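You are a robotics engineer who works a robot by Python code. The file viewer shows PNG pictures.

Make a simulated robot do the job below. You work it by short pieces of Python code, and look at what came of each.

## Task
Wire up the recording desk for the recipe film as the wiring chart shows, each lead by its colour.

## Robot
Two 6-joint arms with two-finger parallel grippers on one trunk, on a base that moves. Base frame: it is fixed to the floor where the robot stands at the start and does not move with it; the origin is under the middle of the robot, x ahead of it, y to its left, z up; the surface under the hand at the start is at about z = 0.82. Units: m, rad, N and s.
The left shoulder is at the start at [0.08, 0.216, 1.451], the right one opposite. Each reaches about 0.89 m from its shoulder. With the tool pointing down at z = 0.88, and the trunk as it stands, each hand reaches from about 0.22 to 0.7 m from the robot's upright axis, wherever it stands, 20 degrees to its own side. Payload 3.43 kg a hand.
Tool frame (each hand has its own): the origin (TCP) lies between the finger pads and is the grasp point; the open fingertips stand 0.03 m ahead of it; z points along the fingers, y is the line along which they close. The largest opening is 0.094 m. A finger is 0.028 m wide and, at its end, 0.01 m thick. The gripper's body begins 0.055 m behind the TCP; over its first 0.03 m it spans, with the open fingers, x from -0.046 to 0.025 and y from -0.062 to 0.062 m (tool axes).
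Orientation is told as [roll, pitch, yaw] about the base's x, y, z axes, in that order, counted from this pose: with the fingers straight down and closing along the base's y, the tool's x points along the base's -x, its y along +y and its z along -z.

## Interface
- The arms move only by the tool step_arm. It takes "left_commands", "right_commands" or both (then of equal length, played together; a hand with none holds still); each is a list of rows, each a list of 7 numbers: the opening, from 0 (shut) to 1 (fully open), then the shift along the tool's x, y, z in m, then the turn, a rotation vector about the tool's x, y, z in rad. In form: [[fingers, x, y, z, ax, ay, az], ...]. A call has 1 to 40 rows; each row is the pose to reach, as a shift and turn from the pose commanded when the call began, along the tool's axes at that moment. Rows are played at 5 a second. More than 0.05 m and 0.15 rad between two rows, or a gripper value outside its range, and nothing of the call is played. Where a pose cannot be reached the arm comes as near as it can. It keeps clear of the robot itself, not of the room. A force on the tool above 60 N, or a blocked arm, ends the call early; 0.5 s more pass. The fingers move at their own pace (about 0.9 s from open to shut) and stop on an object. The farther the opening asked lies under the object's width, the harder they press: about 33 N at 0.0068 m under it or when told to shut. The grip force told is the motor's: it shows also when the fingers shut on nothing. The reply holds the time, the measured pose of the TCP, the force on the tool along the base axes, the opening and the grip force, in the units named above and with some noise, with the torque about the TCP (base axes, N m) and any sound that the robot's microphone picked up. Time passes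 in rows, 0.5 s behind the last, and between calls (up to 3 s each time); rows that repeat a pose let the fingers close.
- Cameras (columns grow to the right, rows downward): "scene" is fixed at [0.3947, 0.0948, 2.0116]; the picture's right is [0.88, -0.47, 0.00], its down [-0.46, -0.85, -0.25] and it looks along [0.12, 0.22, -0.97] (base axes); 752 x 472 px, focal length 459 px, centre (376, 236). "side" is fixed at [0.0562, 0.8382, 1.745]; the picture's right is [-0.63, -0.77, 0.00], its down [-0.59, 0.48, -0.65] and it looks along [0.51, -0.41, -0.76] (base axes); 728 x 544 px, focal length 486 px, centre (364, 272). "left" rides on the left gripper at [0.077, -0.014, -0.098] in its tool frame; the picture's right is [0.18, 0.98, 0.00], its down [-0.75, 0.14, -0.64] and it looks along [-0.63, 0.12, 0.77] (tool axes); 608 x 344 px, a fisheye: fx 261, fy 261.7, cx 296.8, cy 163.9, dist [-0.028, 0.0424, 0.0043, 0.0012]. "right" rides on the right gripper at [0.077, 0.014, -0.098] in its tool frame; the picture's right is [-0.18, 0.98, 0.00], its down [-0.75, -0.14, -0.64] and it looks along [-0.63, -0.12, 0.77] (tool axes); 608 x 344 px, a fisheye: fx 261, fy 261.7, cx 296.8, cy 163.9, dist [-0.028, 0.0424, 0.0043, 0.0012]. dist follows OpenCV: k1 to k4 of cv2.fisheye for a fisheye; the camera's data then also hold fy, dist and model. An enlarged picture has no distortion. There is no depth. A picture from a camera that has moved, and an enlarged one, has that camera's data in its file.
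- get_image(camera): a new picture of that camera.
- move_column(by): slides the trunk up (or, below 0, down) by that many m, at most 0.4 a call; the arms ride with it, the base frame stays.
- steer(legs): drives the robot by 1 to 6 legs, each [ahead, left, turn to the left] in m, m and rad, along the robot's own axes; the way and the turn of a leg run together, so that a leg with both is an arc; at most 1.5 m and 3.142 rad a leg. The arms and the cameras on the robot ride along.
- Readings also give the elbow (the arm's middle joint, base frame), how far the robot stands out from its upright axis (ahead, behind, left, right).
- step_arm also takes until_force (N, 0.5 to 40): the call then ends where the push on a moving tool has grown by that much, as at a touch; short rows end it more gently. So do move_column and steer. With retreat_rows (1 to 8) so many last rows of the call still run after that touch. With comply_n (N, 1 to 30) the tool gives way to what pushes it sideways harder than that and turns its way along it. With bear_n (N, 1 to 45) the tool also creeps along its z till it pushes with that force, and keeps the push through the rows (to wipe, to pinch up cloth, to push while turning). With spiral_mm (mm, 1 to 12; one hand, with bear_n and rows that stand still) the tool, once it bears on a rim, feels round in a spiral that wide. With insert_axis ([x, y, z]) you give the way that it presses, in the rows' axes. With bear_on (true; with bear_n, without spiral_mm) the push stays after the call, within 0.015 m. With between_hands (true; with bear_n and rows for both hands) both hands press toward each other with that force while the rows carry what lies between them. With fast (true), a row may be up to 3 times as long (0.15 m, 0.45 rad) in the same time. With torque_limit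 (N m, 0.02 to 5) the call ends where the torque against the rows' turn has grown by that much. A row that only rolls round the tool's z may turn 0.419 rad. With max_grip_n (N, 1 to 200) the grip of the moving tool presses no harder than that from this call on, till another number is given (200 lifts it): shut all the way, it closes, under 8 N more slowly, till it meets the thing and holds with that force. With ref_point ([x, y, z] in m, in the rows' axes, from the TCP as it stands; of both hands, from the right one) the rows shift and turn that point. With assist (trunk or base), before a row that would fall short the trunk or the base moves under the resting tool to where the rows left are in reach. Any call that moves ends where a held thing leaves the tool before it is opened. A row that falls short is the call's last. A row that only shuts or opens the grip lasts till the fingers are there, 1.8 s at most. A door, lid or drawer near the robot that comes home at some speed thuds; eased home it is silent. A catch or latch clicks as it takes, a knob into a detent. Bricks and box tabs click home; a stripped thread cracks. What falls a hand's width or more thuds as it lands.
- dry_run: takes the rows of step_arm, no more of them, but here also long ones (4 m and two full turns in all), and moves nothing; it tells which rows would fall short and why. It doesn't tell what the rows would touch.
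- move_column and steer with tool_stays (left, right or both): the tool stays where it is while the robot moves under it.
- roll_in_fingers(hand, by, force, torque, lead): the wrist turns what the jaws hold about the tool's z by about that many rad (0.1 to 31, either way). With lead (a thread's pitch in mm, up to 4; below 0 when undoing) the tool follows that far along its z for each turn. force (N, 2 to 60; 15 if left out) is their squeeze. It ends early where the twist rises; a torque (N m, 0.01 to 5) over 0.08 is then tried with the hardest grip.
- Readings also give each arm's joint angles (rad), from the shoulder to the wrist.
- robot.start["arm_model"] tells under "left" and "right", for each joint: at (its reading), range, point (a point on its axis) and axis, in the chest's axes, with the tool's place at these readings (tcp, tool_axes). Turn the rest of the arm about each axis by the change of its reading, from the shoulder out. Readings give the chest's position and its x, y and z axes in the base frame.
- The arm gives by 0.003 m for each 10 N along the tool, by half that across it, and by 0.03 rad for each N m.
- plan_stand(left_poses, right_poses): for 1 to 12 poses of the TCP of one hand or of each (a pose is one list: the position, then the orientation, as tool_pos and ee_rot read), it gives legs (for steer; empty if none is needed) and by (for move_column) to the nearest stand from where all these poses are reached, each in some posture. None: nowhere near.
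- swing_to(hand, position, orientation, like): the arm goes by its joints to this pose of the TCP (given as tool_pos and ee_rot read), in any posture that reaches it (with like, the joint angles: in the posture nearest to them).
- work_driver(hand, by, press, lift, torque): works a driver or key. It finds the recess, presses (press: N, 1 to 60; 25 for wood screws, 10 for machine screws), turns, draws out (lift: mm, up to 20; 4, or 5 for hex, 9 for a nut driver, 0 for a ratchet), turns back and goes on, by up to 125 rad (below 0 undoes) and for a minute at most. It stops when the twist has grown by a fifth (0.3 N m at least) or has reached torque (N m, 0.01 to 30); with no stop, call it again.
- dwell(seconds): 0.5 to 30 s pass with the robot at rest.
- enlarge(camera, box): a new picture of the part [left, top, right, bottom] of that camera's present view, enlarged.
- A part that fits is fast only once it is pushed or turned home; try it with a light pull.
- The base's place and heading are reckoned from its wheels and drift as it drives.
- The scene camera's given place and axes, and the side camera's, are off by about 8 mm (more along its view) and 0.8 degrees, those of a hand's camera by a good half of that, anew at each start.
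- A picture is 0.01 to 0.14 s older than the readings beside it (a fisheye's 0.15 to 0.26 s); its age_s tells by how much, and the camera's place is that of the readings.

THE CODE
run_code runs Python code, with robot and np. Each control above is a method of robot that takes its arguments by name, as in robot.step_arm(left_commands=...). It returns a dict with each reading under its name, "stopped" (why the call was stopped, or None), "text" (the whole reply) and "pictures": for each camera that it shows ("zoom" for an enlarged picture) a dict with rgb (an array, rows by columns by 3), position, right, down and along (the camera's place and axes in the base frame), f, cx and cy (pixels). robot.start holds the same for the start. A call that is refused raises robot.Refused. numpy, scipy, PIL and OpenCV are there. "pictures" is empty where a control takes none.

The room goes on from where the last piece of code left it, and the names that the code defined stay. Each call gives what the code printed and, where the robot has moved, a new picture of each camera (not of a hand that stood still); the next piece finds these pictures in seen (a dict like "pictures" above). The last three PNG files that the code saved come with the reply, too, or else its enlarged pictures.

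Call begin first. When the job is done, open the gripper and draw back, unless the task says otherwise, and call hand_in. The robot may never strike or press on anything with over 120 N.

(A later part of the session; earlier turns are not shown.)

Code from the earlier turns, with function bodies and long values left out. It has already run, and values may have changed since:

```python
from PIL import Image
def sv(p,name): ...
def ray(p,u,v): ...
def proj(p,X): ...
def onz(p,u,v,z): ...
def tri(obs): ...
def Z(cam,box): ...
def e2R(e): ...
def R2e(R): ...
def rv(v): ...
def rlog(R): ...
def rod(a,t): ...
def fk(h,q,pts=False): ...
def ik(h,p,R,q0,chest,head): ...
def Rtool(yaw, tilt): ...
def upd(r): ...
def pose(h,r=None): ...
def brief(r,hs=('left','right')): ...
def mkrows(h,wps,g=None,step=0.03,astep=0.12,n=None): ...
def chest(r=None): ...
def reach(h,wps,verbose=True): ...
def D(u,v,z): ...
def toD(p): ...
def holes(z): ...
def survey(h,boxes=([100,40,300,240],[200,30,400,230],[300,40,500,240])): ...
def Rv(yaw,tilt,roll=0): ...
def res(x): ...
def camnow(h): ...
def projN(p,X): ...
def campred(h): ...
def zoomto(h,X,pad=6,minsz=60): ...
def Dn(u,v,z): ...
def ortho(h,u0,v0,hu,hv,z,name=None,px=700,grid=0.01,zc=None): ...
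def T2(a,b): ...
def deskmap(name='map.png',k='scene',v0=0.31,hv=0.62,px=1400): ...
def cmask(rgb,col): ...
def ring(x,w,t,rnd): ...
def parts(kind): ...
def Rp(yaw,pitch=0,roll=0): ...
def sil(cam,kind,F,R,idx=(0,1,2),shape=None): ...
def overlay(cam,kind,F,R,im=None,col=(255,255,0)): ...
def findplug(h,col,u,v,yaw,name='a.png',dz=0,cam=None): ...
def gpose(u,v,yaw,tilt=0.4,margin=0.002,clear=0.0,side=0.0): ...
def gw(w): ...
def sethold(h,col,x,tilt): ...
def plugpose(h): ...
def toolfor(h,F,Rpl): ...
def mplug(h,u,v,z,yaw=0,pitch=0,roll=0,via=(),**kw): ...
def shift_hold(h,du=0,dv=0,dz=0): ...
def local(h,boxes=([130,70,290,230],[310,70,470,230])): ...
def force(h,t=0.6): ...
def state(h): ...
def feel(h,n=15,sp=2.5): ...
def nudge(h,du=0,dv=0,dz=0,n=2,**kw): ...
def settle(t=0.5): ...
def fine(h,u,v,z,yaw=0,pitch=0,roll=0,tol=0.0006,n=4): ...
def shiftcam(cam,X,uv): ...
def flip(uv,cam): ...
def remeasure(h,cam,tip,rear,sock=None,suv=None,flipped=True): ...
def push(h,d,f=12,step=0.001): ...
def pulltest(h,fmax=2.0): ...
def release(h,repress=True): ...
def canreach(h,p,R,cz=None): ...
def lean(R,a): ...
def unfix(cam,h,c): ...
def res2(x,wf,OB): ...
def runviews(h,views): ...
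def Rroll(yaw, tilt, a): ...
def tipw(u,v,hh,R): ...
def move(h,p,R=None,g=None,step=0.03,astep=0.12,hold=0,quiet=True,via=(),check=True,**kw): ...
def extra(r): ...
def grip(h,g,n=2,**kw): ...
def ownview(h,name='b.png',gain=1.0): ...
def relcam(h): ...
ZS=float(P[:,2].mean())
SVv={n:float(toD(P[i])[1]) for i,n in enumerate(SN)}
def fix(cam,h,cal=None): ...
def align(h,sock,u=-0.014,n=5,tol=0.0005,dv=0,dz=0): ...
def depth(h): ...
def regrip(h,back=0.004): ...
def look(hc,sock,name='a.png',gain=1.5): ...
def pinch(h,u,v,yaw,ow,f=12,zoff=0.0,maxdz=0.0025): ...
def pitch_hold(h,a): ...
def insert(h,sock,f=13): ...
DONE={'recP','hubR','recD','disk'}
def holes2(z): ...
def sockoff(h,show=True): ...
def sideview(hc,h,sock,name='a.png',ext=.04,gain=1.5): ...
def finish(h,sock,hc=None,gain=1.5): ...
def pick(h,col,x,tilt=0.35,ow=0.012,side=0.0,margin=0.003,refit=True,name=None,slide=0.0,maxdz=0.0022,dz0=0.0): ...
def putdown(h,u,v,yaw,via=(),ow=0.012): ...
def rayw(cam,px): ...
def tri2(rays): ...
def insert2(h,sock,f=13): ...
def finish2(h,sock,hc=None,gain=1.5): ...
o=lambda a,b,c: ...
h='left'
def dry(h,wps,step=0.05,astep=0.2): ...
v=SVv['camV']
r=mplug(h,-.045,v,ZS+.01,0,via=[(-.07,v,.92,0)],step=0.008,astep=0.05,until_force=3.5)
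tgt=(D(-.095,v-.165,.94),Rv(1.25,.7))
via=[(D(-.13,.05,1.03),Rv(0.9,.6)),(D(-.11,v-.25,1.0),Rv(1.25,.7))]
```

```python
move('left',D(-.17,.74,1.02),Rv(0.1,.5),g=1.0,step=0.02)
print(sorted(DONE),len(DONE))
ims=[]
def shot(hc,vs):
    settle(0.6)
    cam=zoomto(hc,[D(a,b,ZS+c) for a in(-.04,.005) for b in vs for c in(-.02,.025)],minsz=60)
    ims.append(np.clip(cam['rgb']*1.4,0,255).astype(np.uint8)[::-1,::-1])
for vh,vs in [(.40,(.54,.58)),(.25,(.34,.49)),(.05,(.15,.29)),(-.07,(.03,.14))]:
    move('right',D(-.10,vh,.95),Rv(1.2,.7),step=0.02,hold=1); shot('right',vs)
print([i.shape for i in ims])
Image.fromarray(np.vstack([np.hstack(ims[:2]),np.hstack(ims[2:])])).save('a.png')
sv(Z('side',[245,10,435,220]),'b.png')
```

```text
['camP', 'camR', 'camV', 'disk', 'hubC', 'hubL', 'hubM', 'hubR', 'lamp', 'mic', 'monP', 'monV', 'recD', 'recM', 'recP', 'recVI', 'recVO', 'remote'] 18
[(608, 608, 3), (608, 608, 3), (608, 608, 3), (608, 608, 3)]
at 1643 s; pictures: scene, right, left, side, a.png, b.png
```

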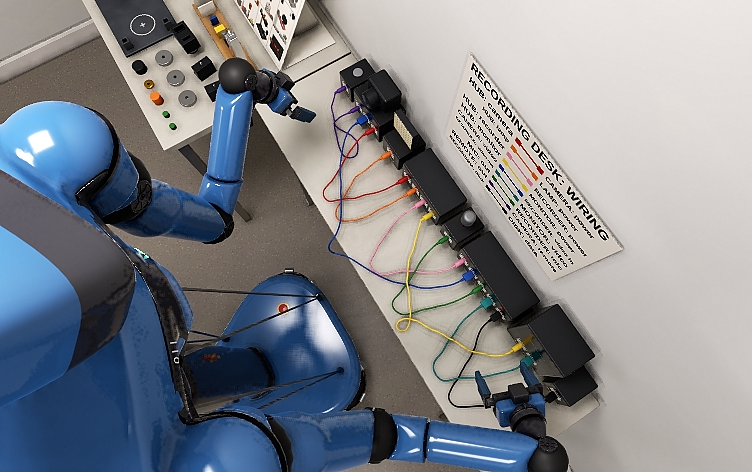

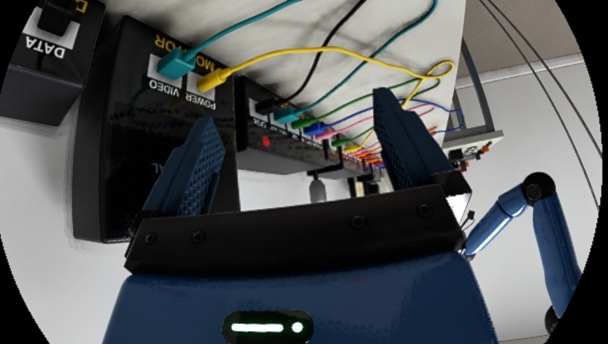

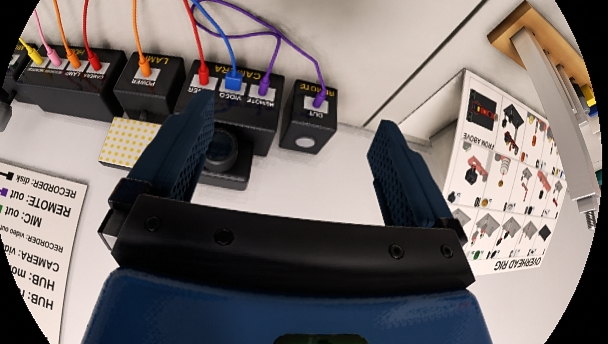

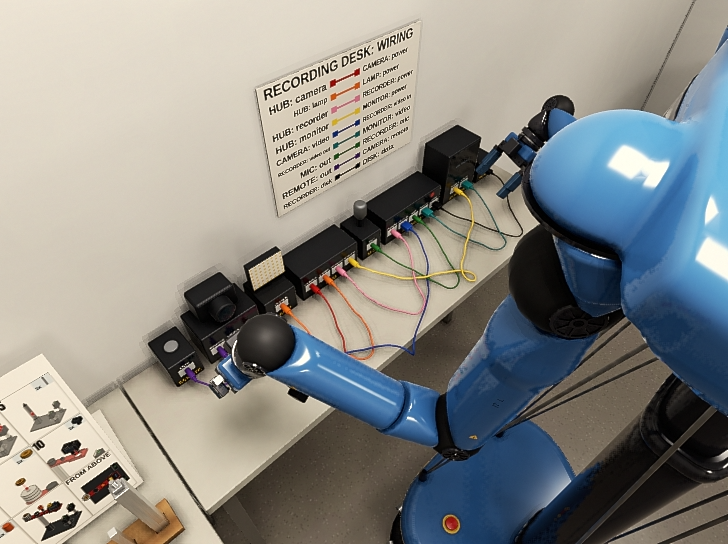

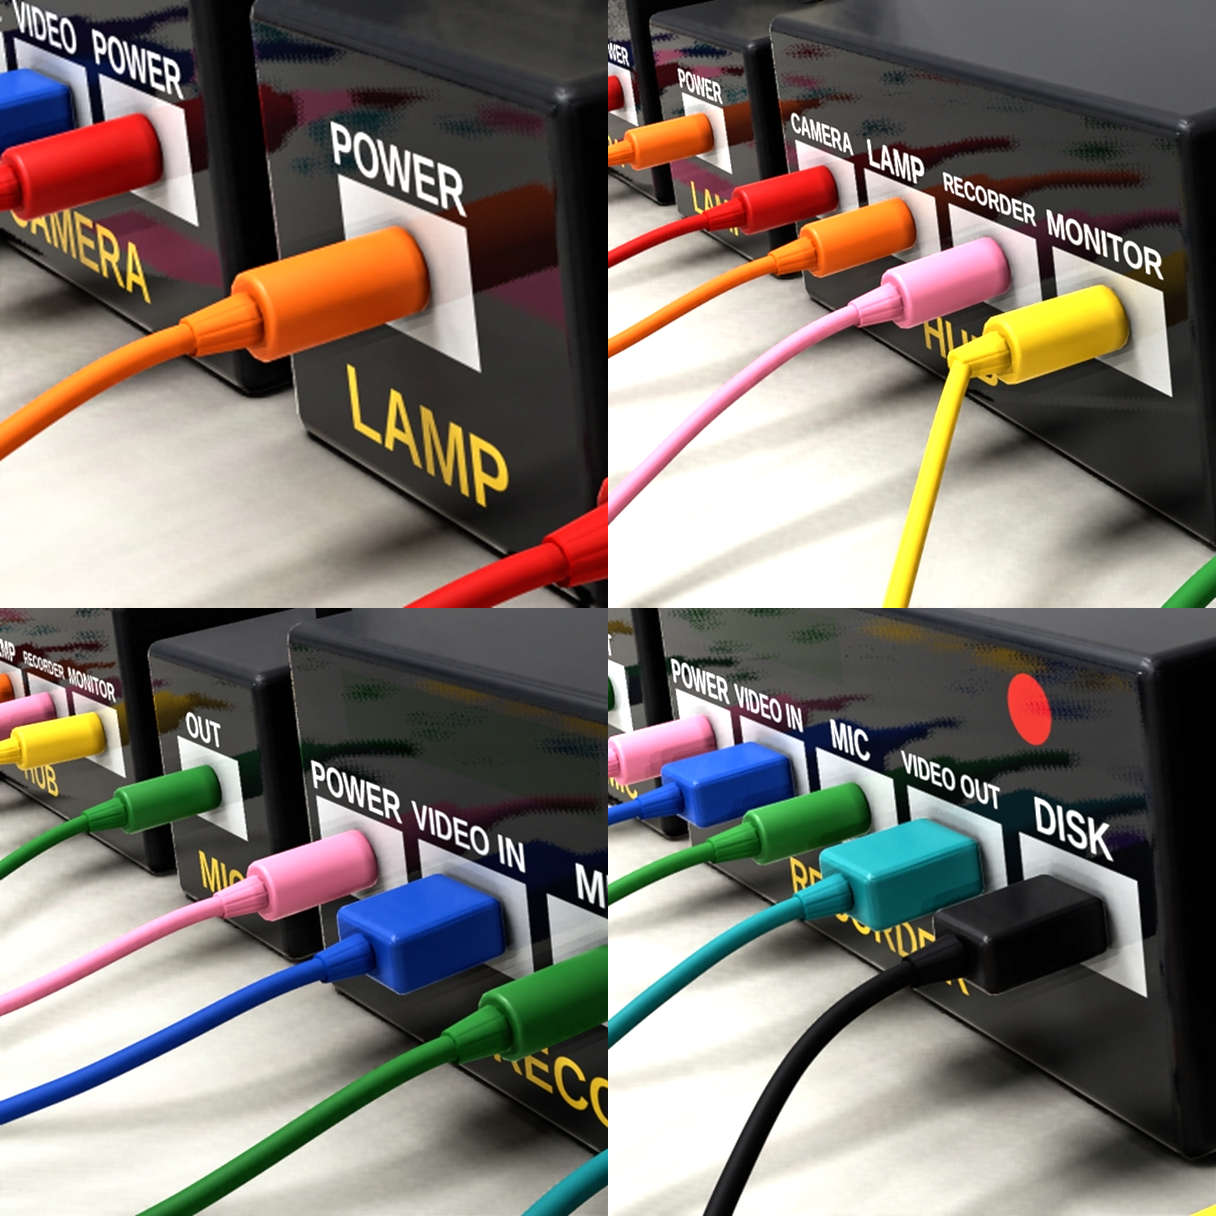

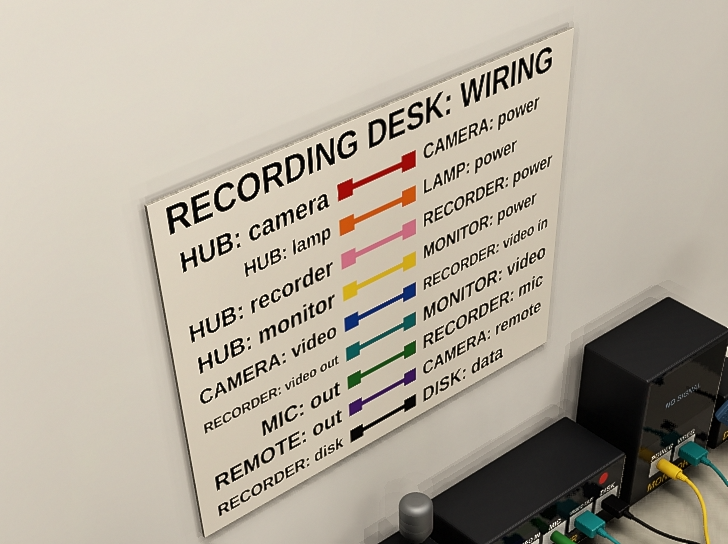

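```python
ims=[]
shot('right',(-.10,-.03))
move('right',D(-.12,-.19,.96),Rv(0.7,.5),step=0.02,hold=1); shot('right',(-.20,-.15))
Image.fromarray(np.hstack(ims)).save('a.png')
move('right',D(-.21,-.16,1.04),Rv(0.1,.45),g=1.0,step=0.02,hold=1)
move('left',D(-.19,.76,1.04),Rv(0.1,.45),g=1.0,step=0.02,hold=1)
r=settle(3); print(r['text'][:900])
sv(Z('side',[130,110,540,420]),'b.png')
```

```text
Traceback (most recent call last):
  File "code172", line 5, in <module>
    move('right',D(-.21,-.16,1.04),Rv(0.1,.45),g=1.0,step=0.02,hold=1)
    ~~~~^^^^^^^^^^^^^^^^^^^^^^^^^^^^^^^^^^^^^^^^^^^^^^^^^^^^^^^^^^^^^^
  File "code54", line 6, in move
    w,q=reach(h,wps); assert w[0]<0.003, ('unreachable',w,q)
                             ^^^^^^^^^^
AssertionError: ('unreachable', (np.float64(0.0034271383414067034), np.float64(0.0)), array([ 0.871 ,  0.1397,  0.    ,  2.1777,  0.4087, -2.0071, -0.7355]))
at 1646 s; pictures: scene, right, side, a.png
```

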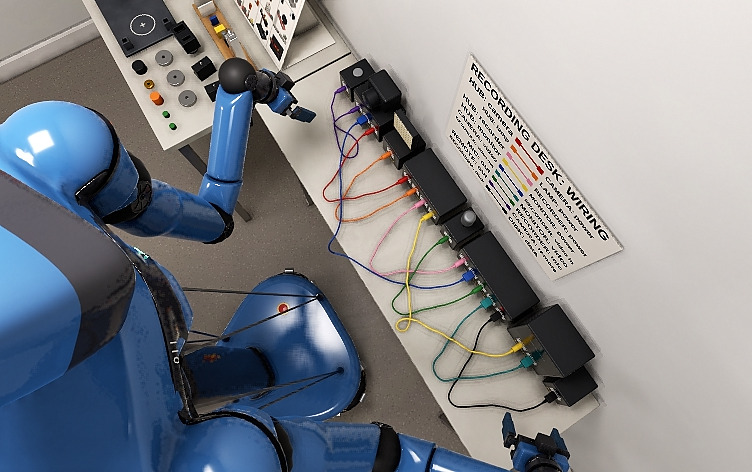

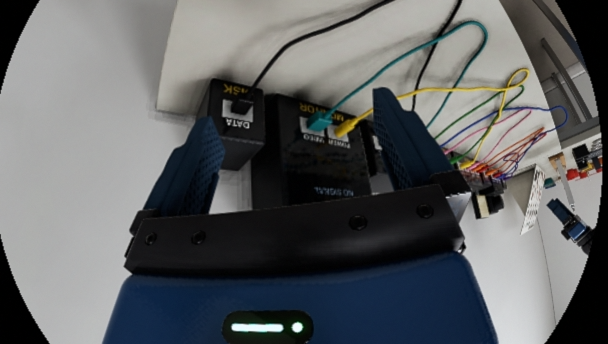

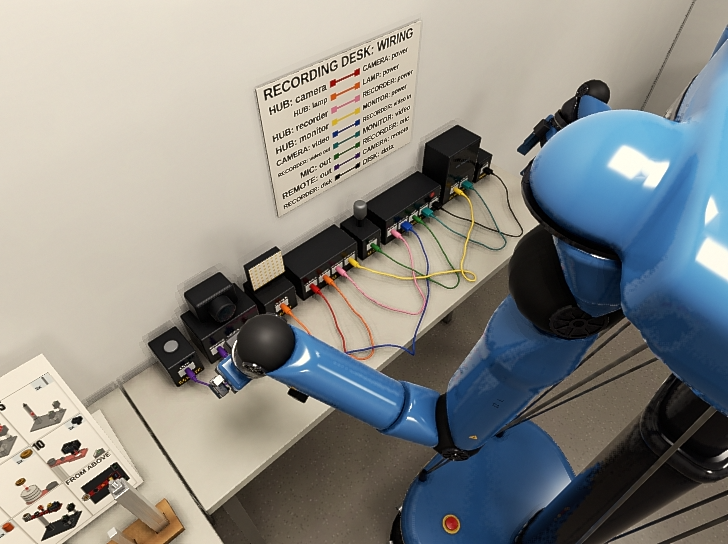

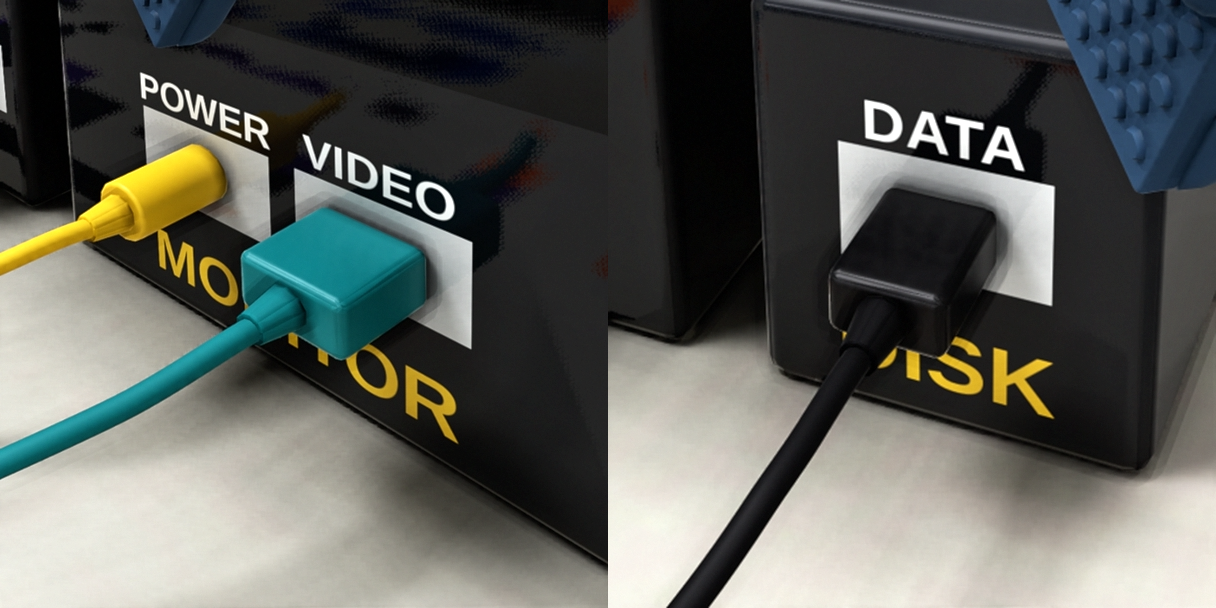

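```python
move('right',D(-.17,-.17,1.0),Rv(0.4,.5),g=1.0,step=0.02,hold=1)
r=upd(robot.move_column(by=0.08))
r=settle(3); print(r['stopped'], toD(pose('left')[0]), toD(pose('right')[0]), r['left_width'], r['right_width'], force('left'), force('right'))
sv(Z('scene',[290,50,620,430]),'a.png')
```

```text
None [-0.1694  0.7409  1.0994] [-0.1704 -0.1704  1.0789] 0.0937 0.0937 [-0.7255 -0.3515  0.1   ] [-0.0998  0.0068 -0.3   ]
at 1653 s; pictures: scene, right, left, side, a.png
```

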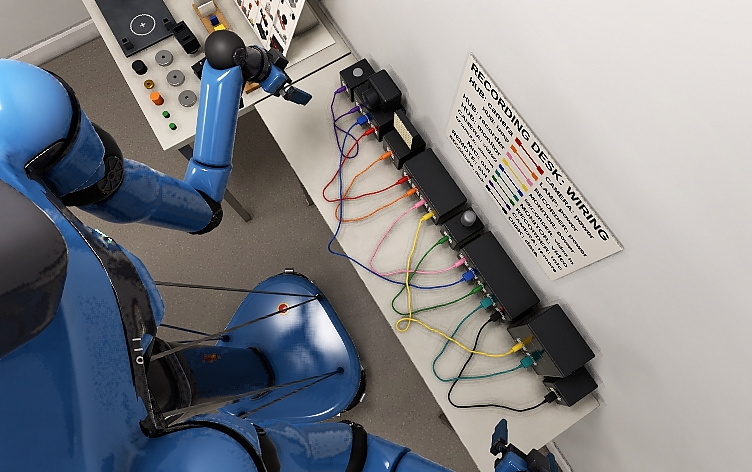

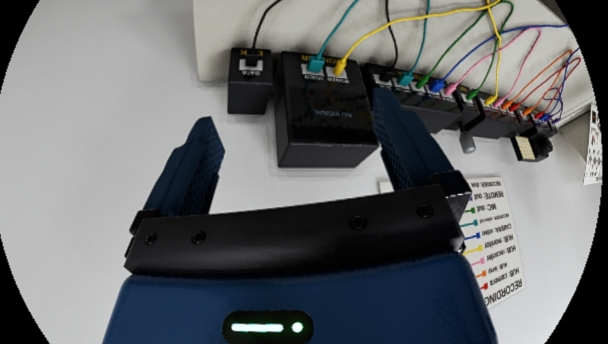

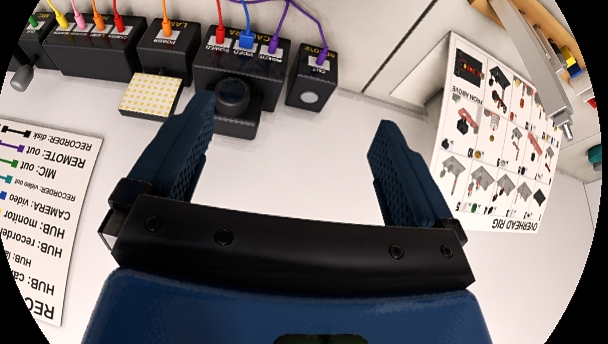

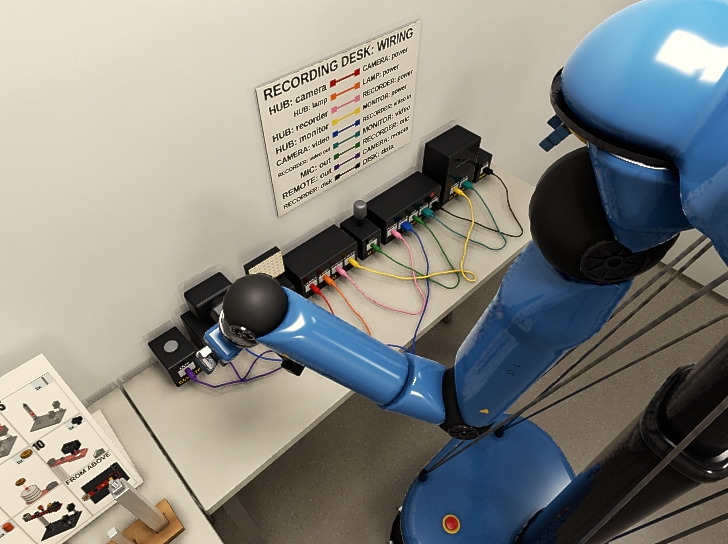

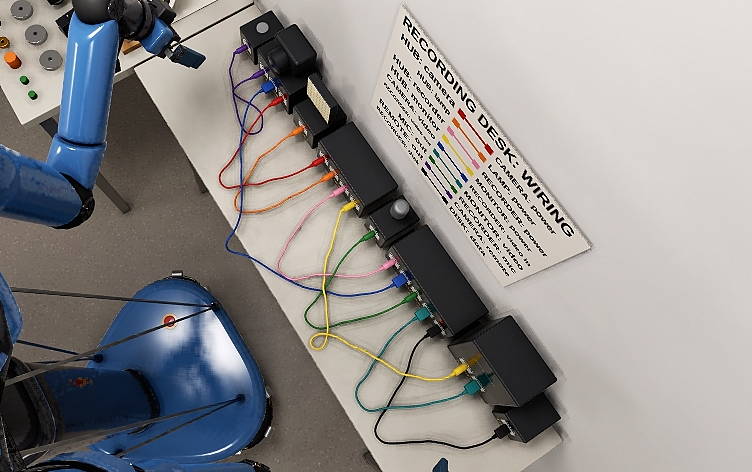

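Request:
hand_in()

```text
Handed in.
```

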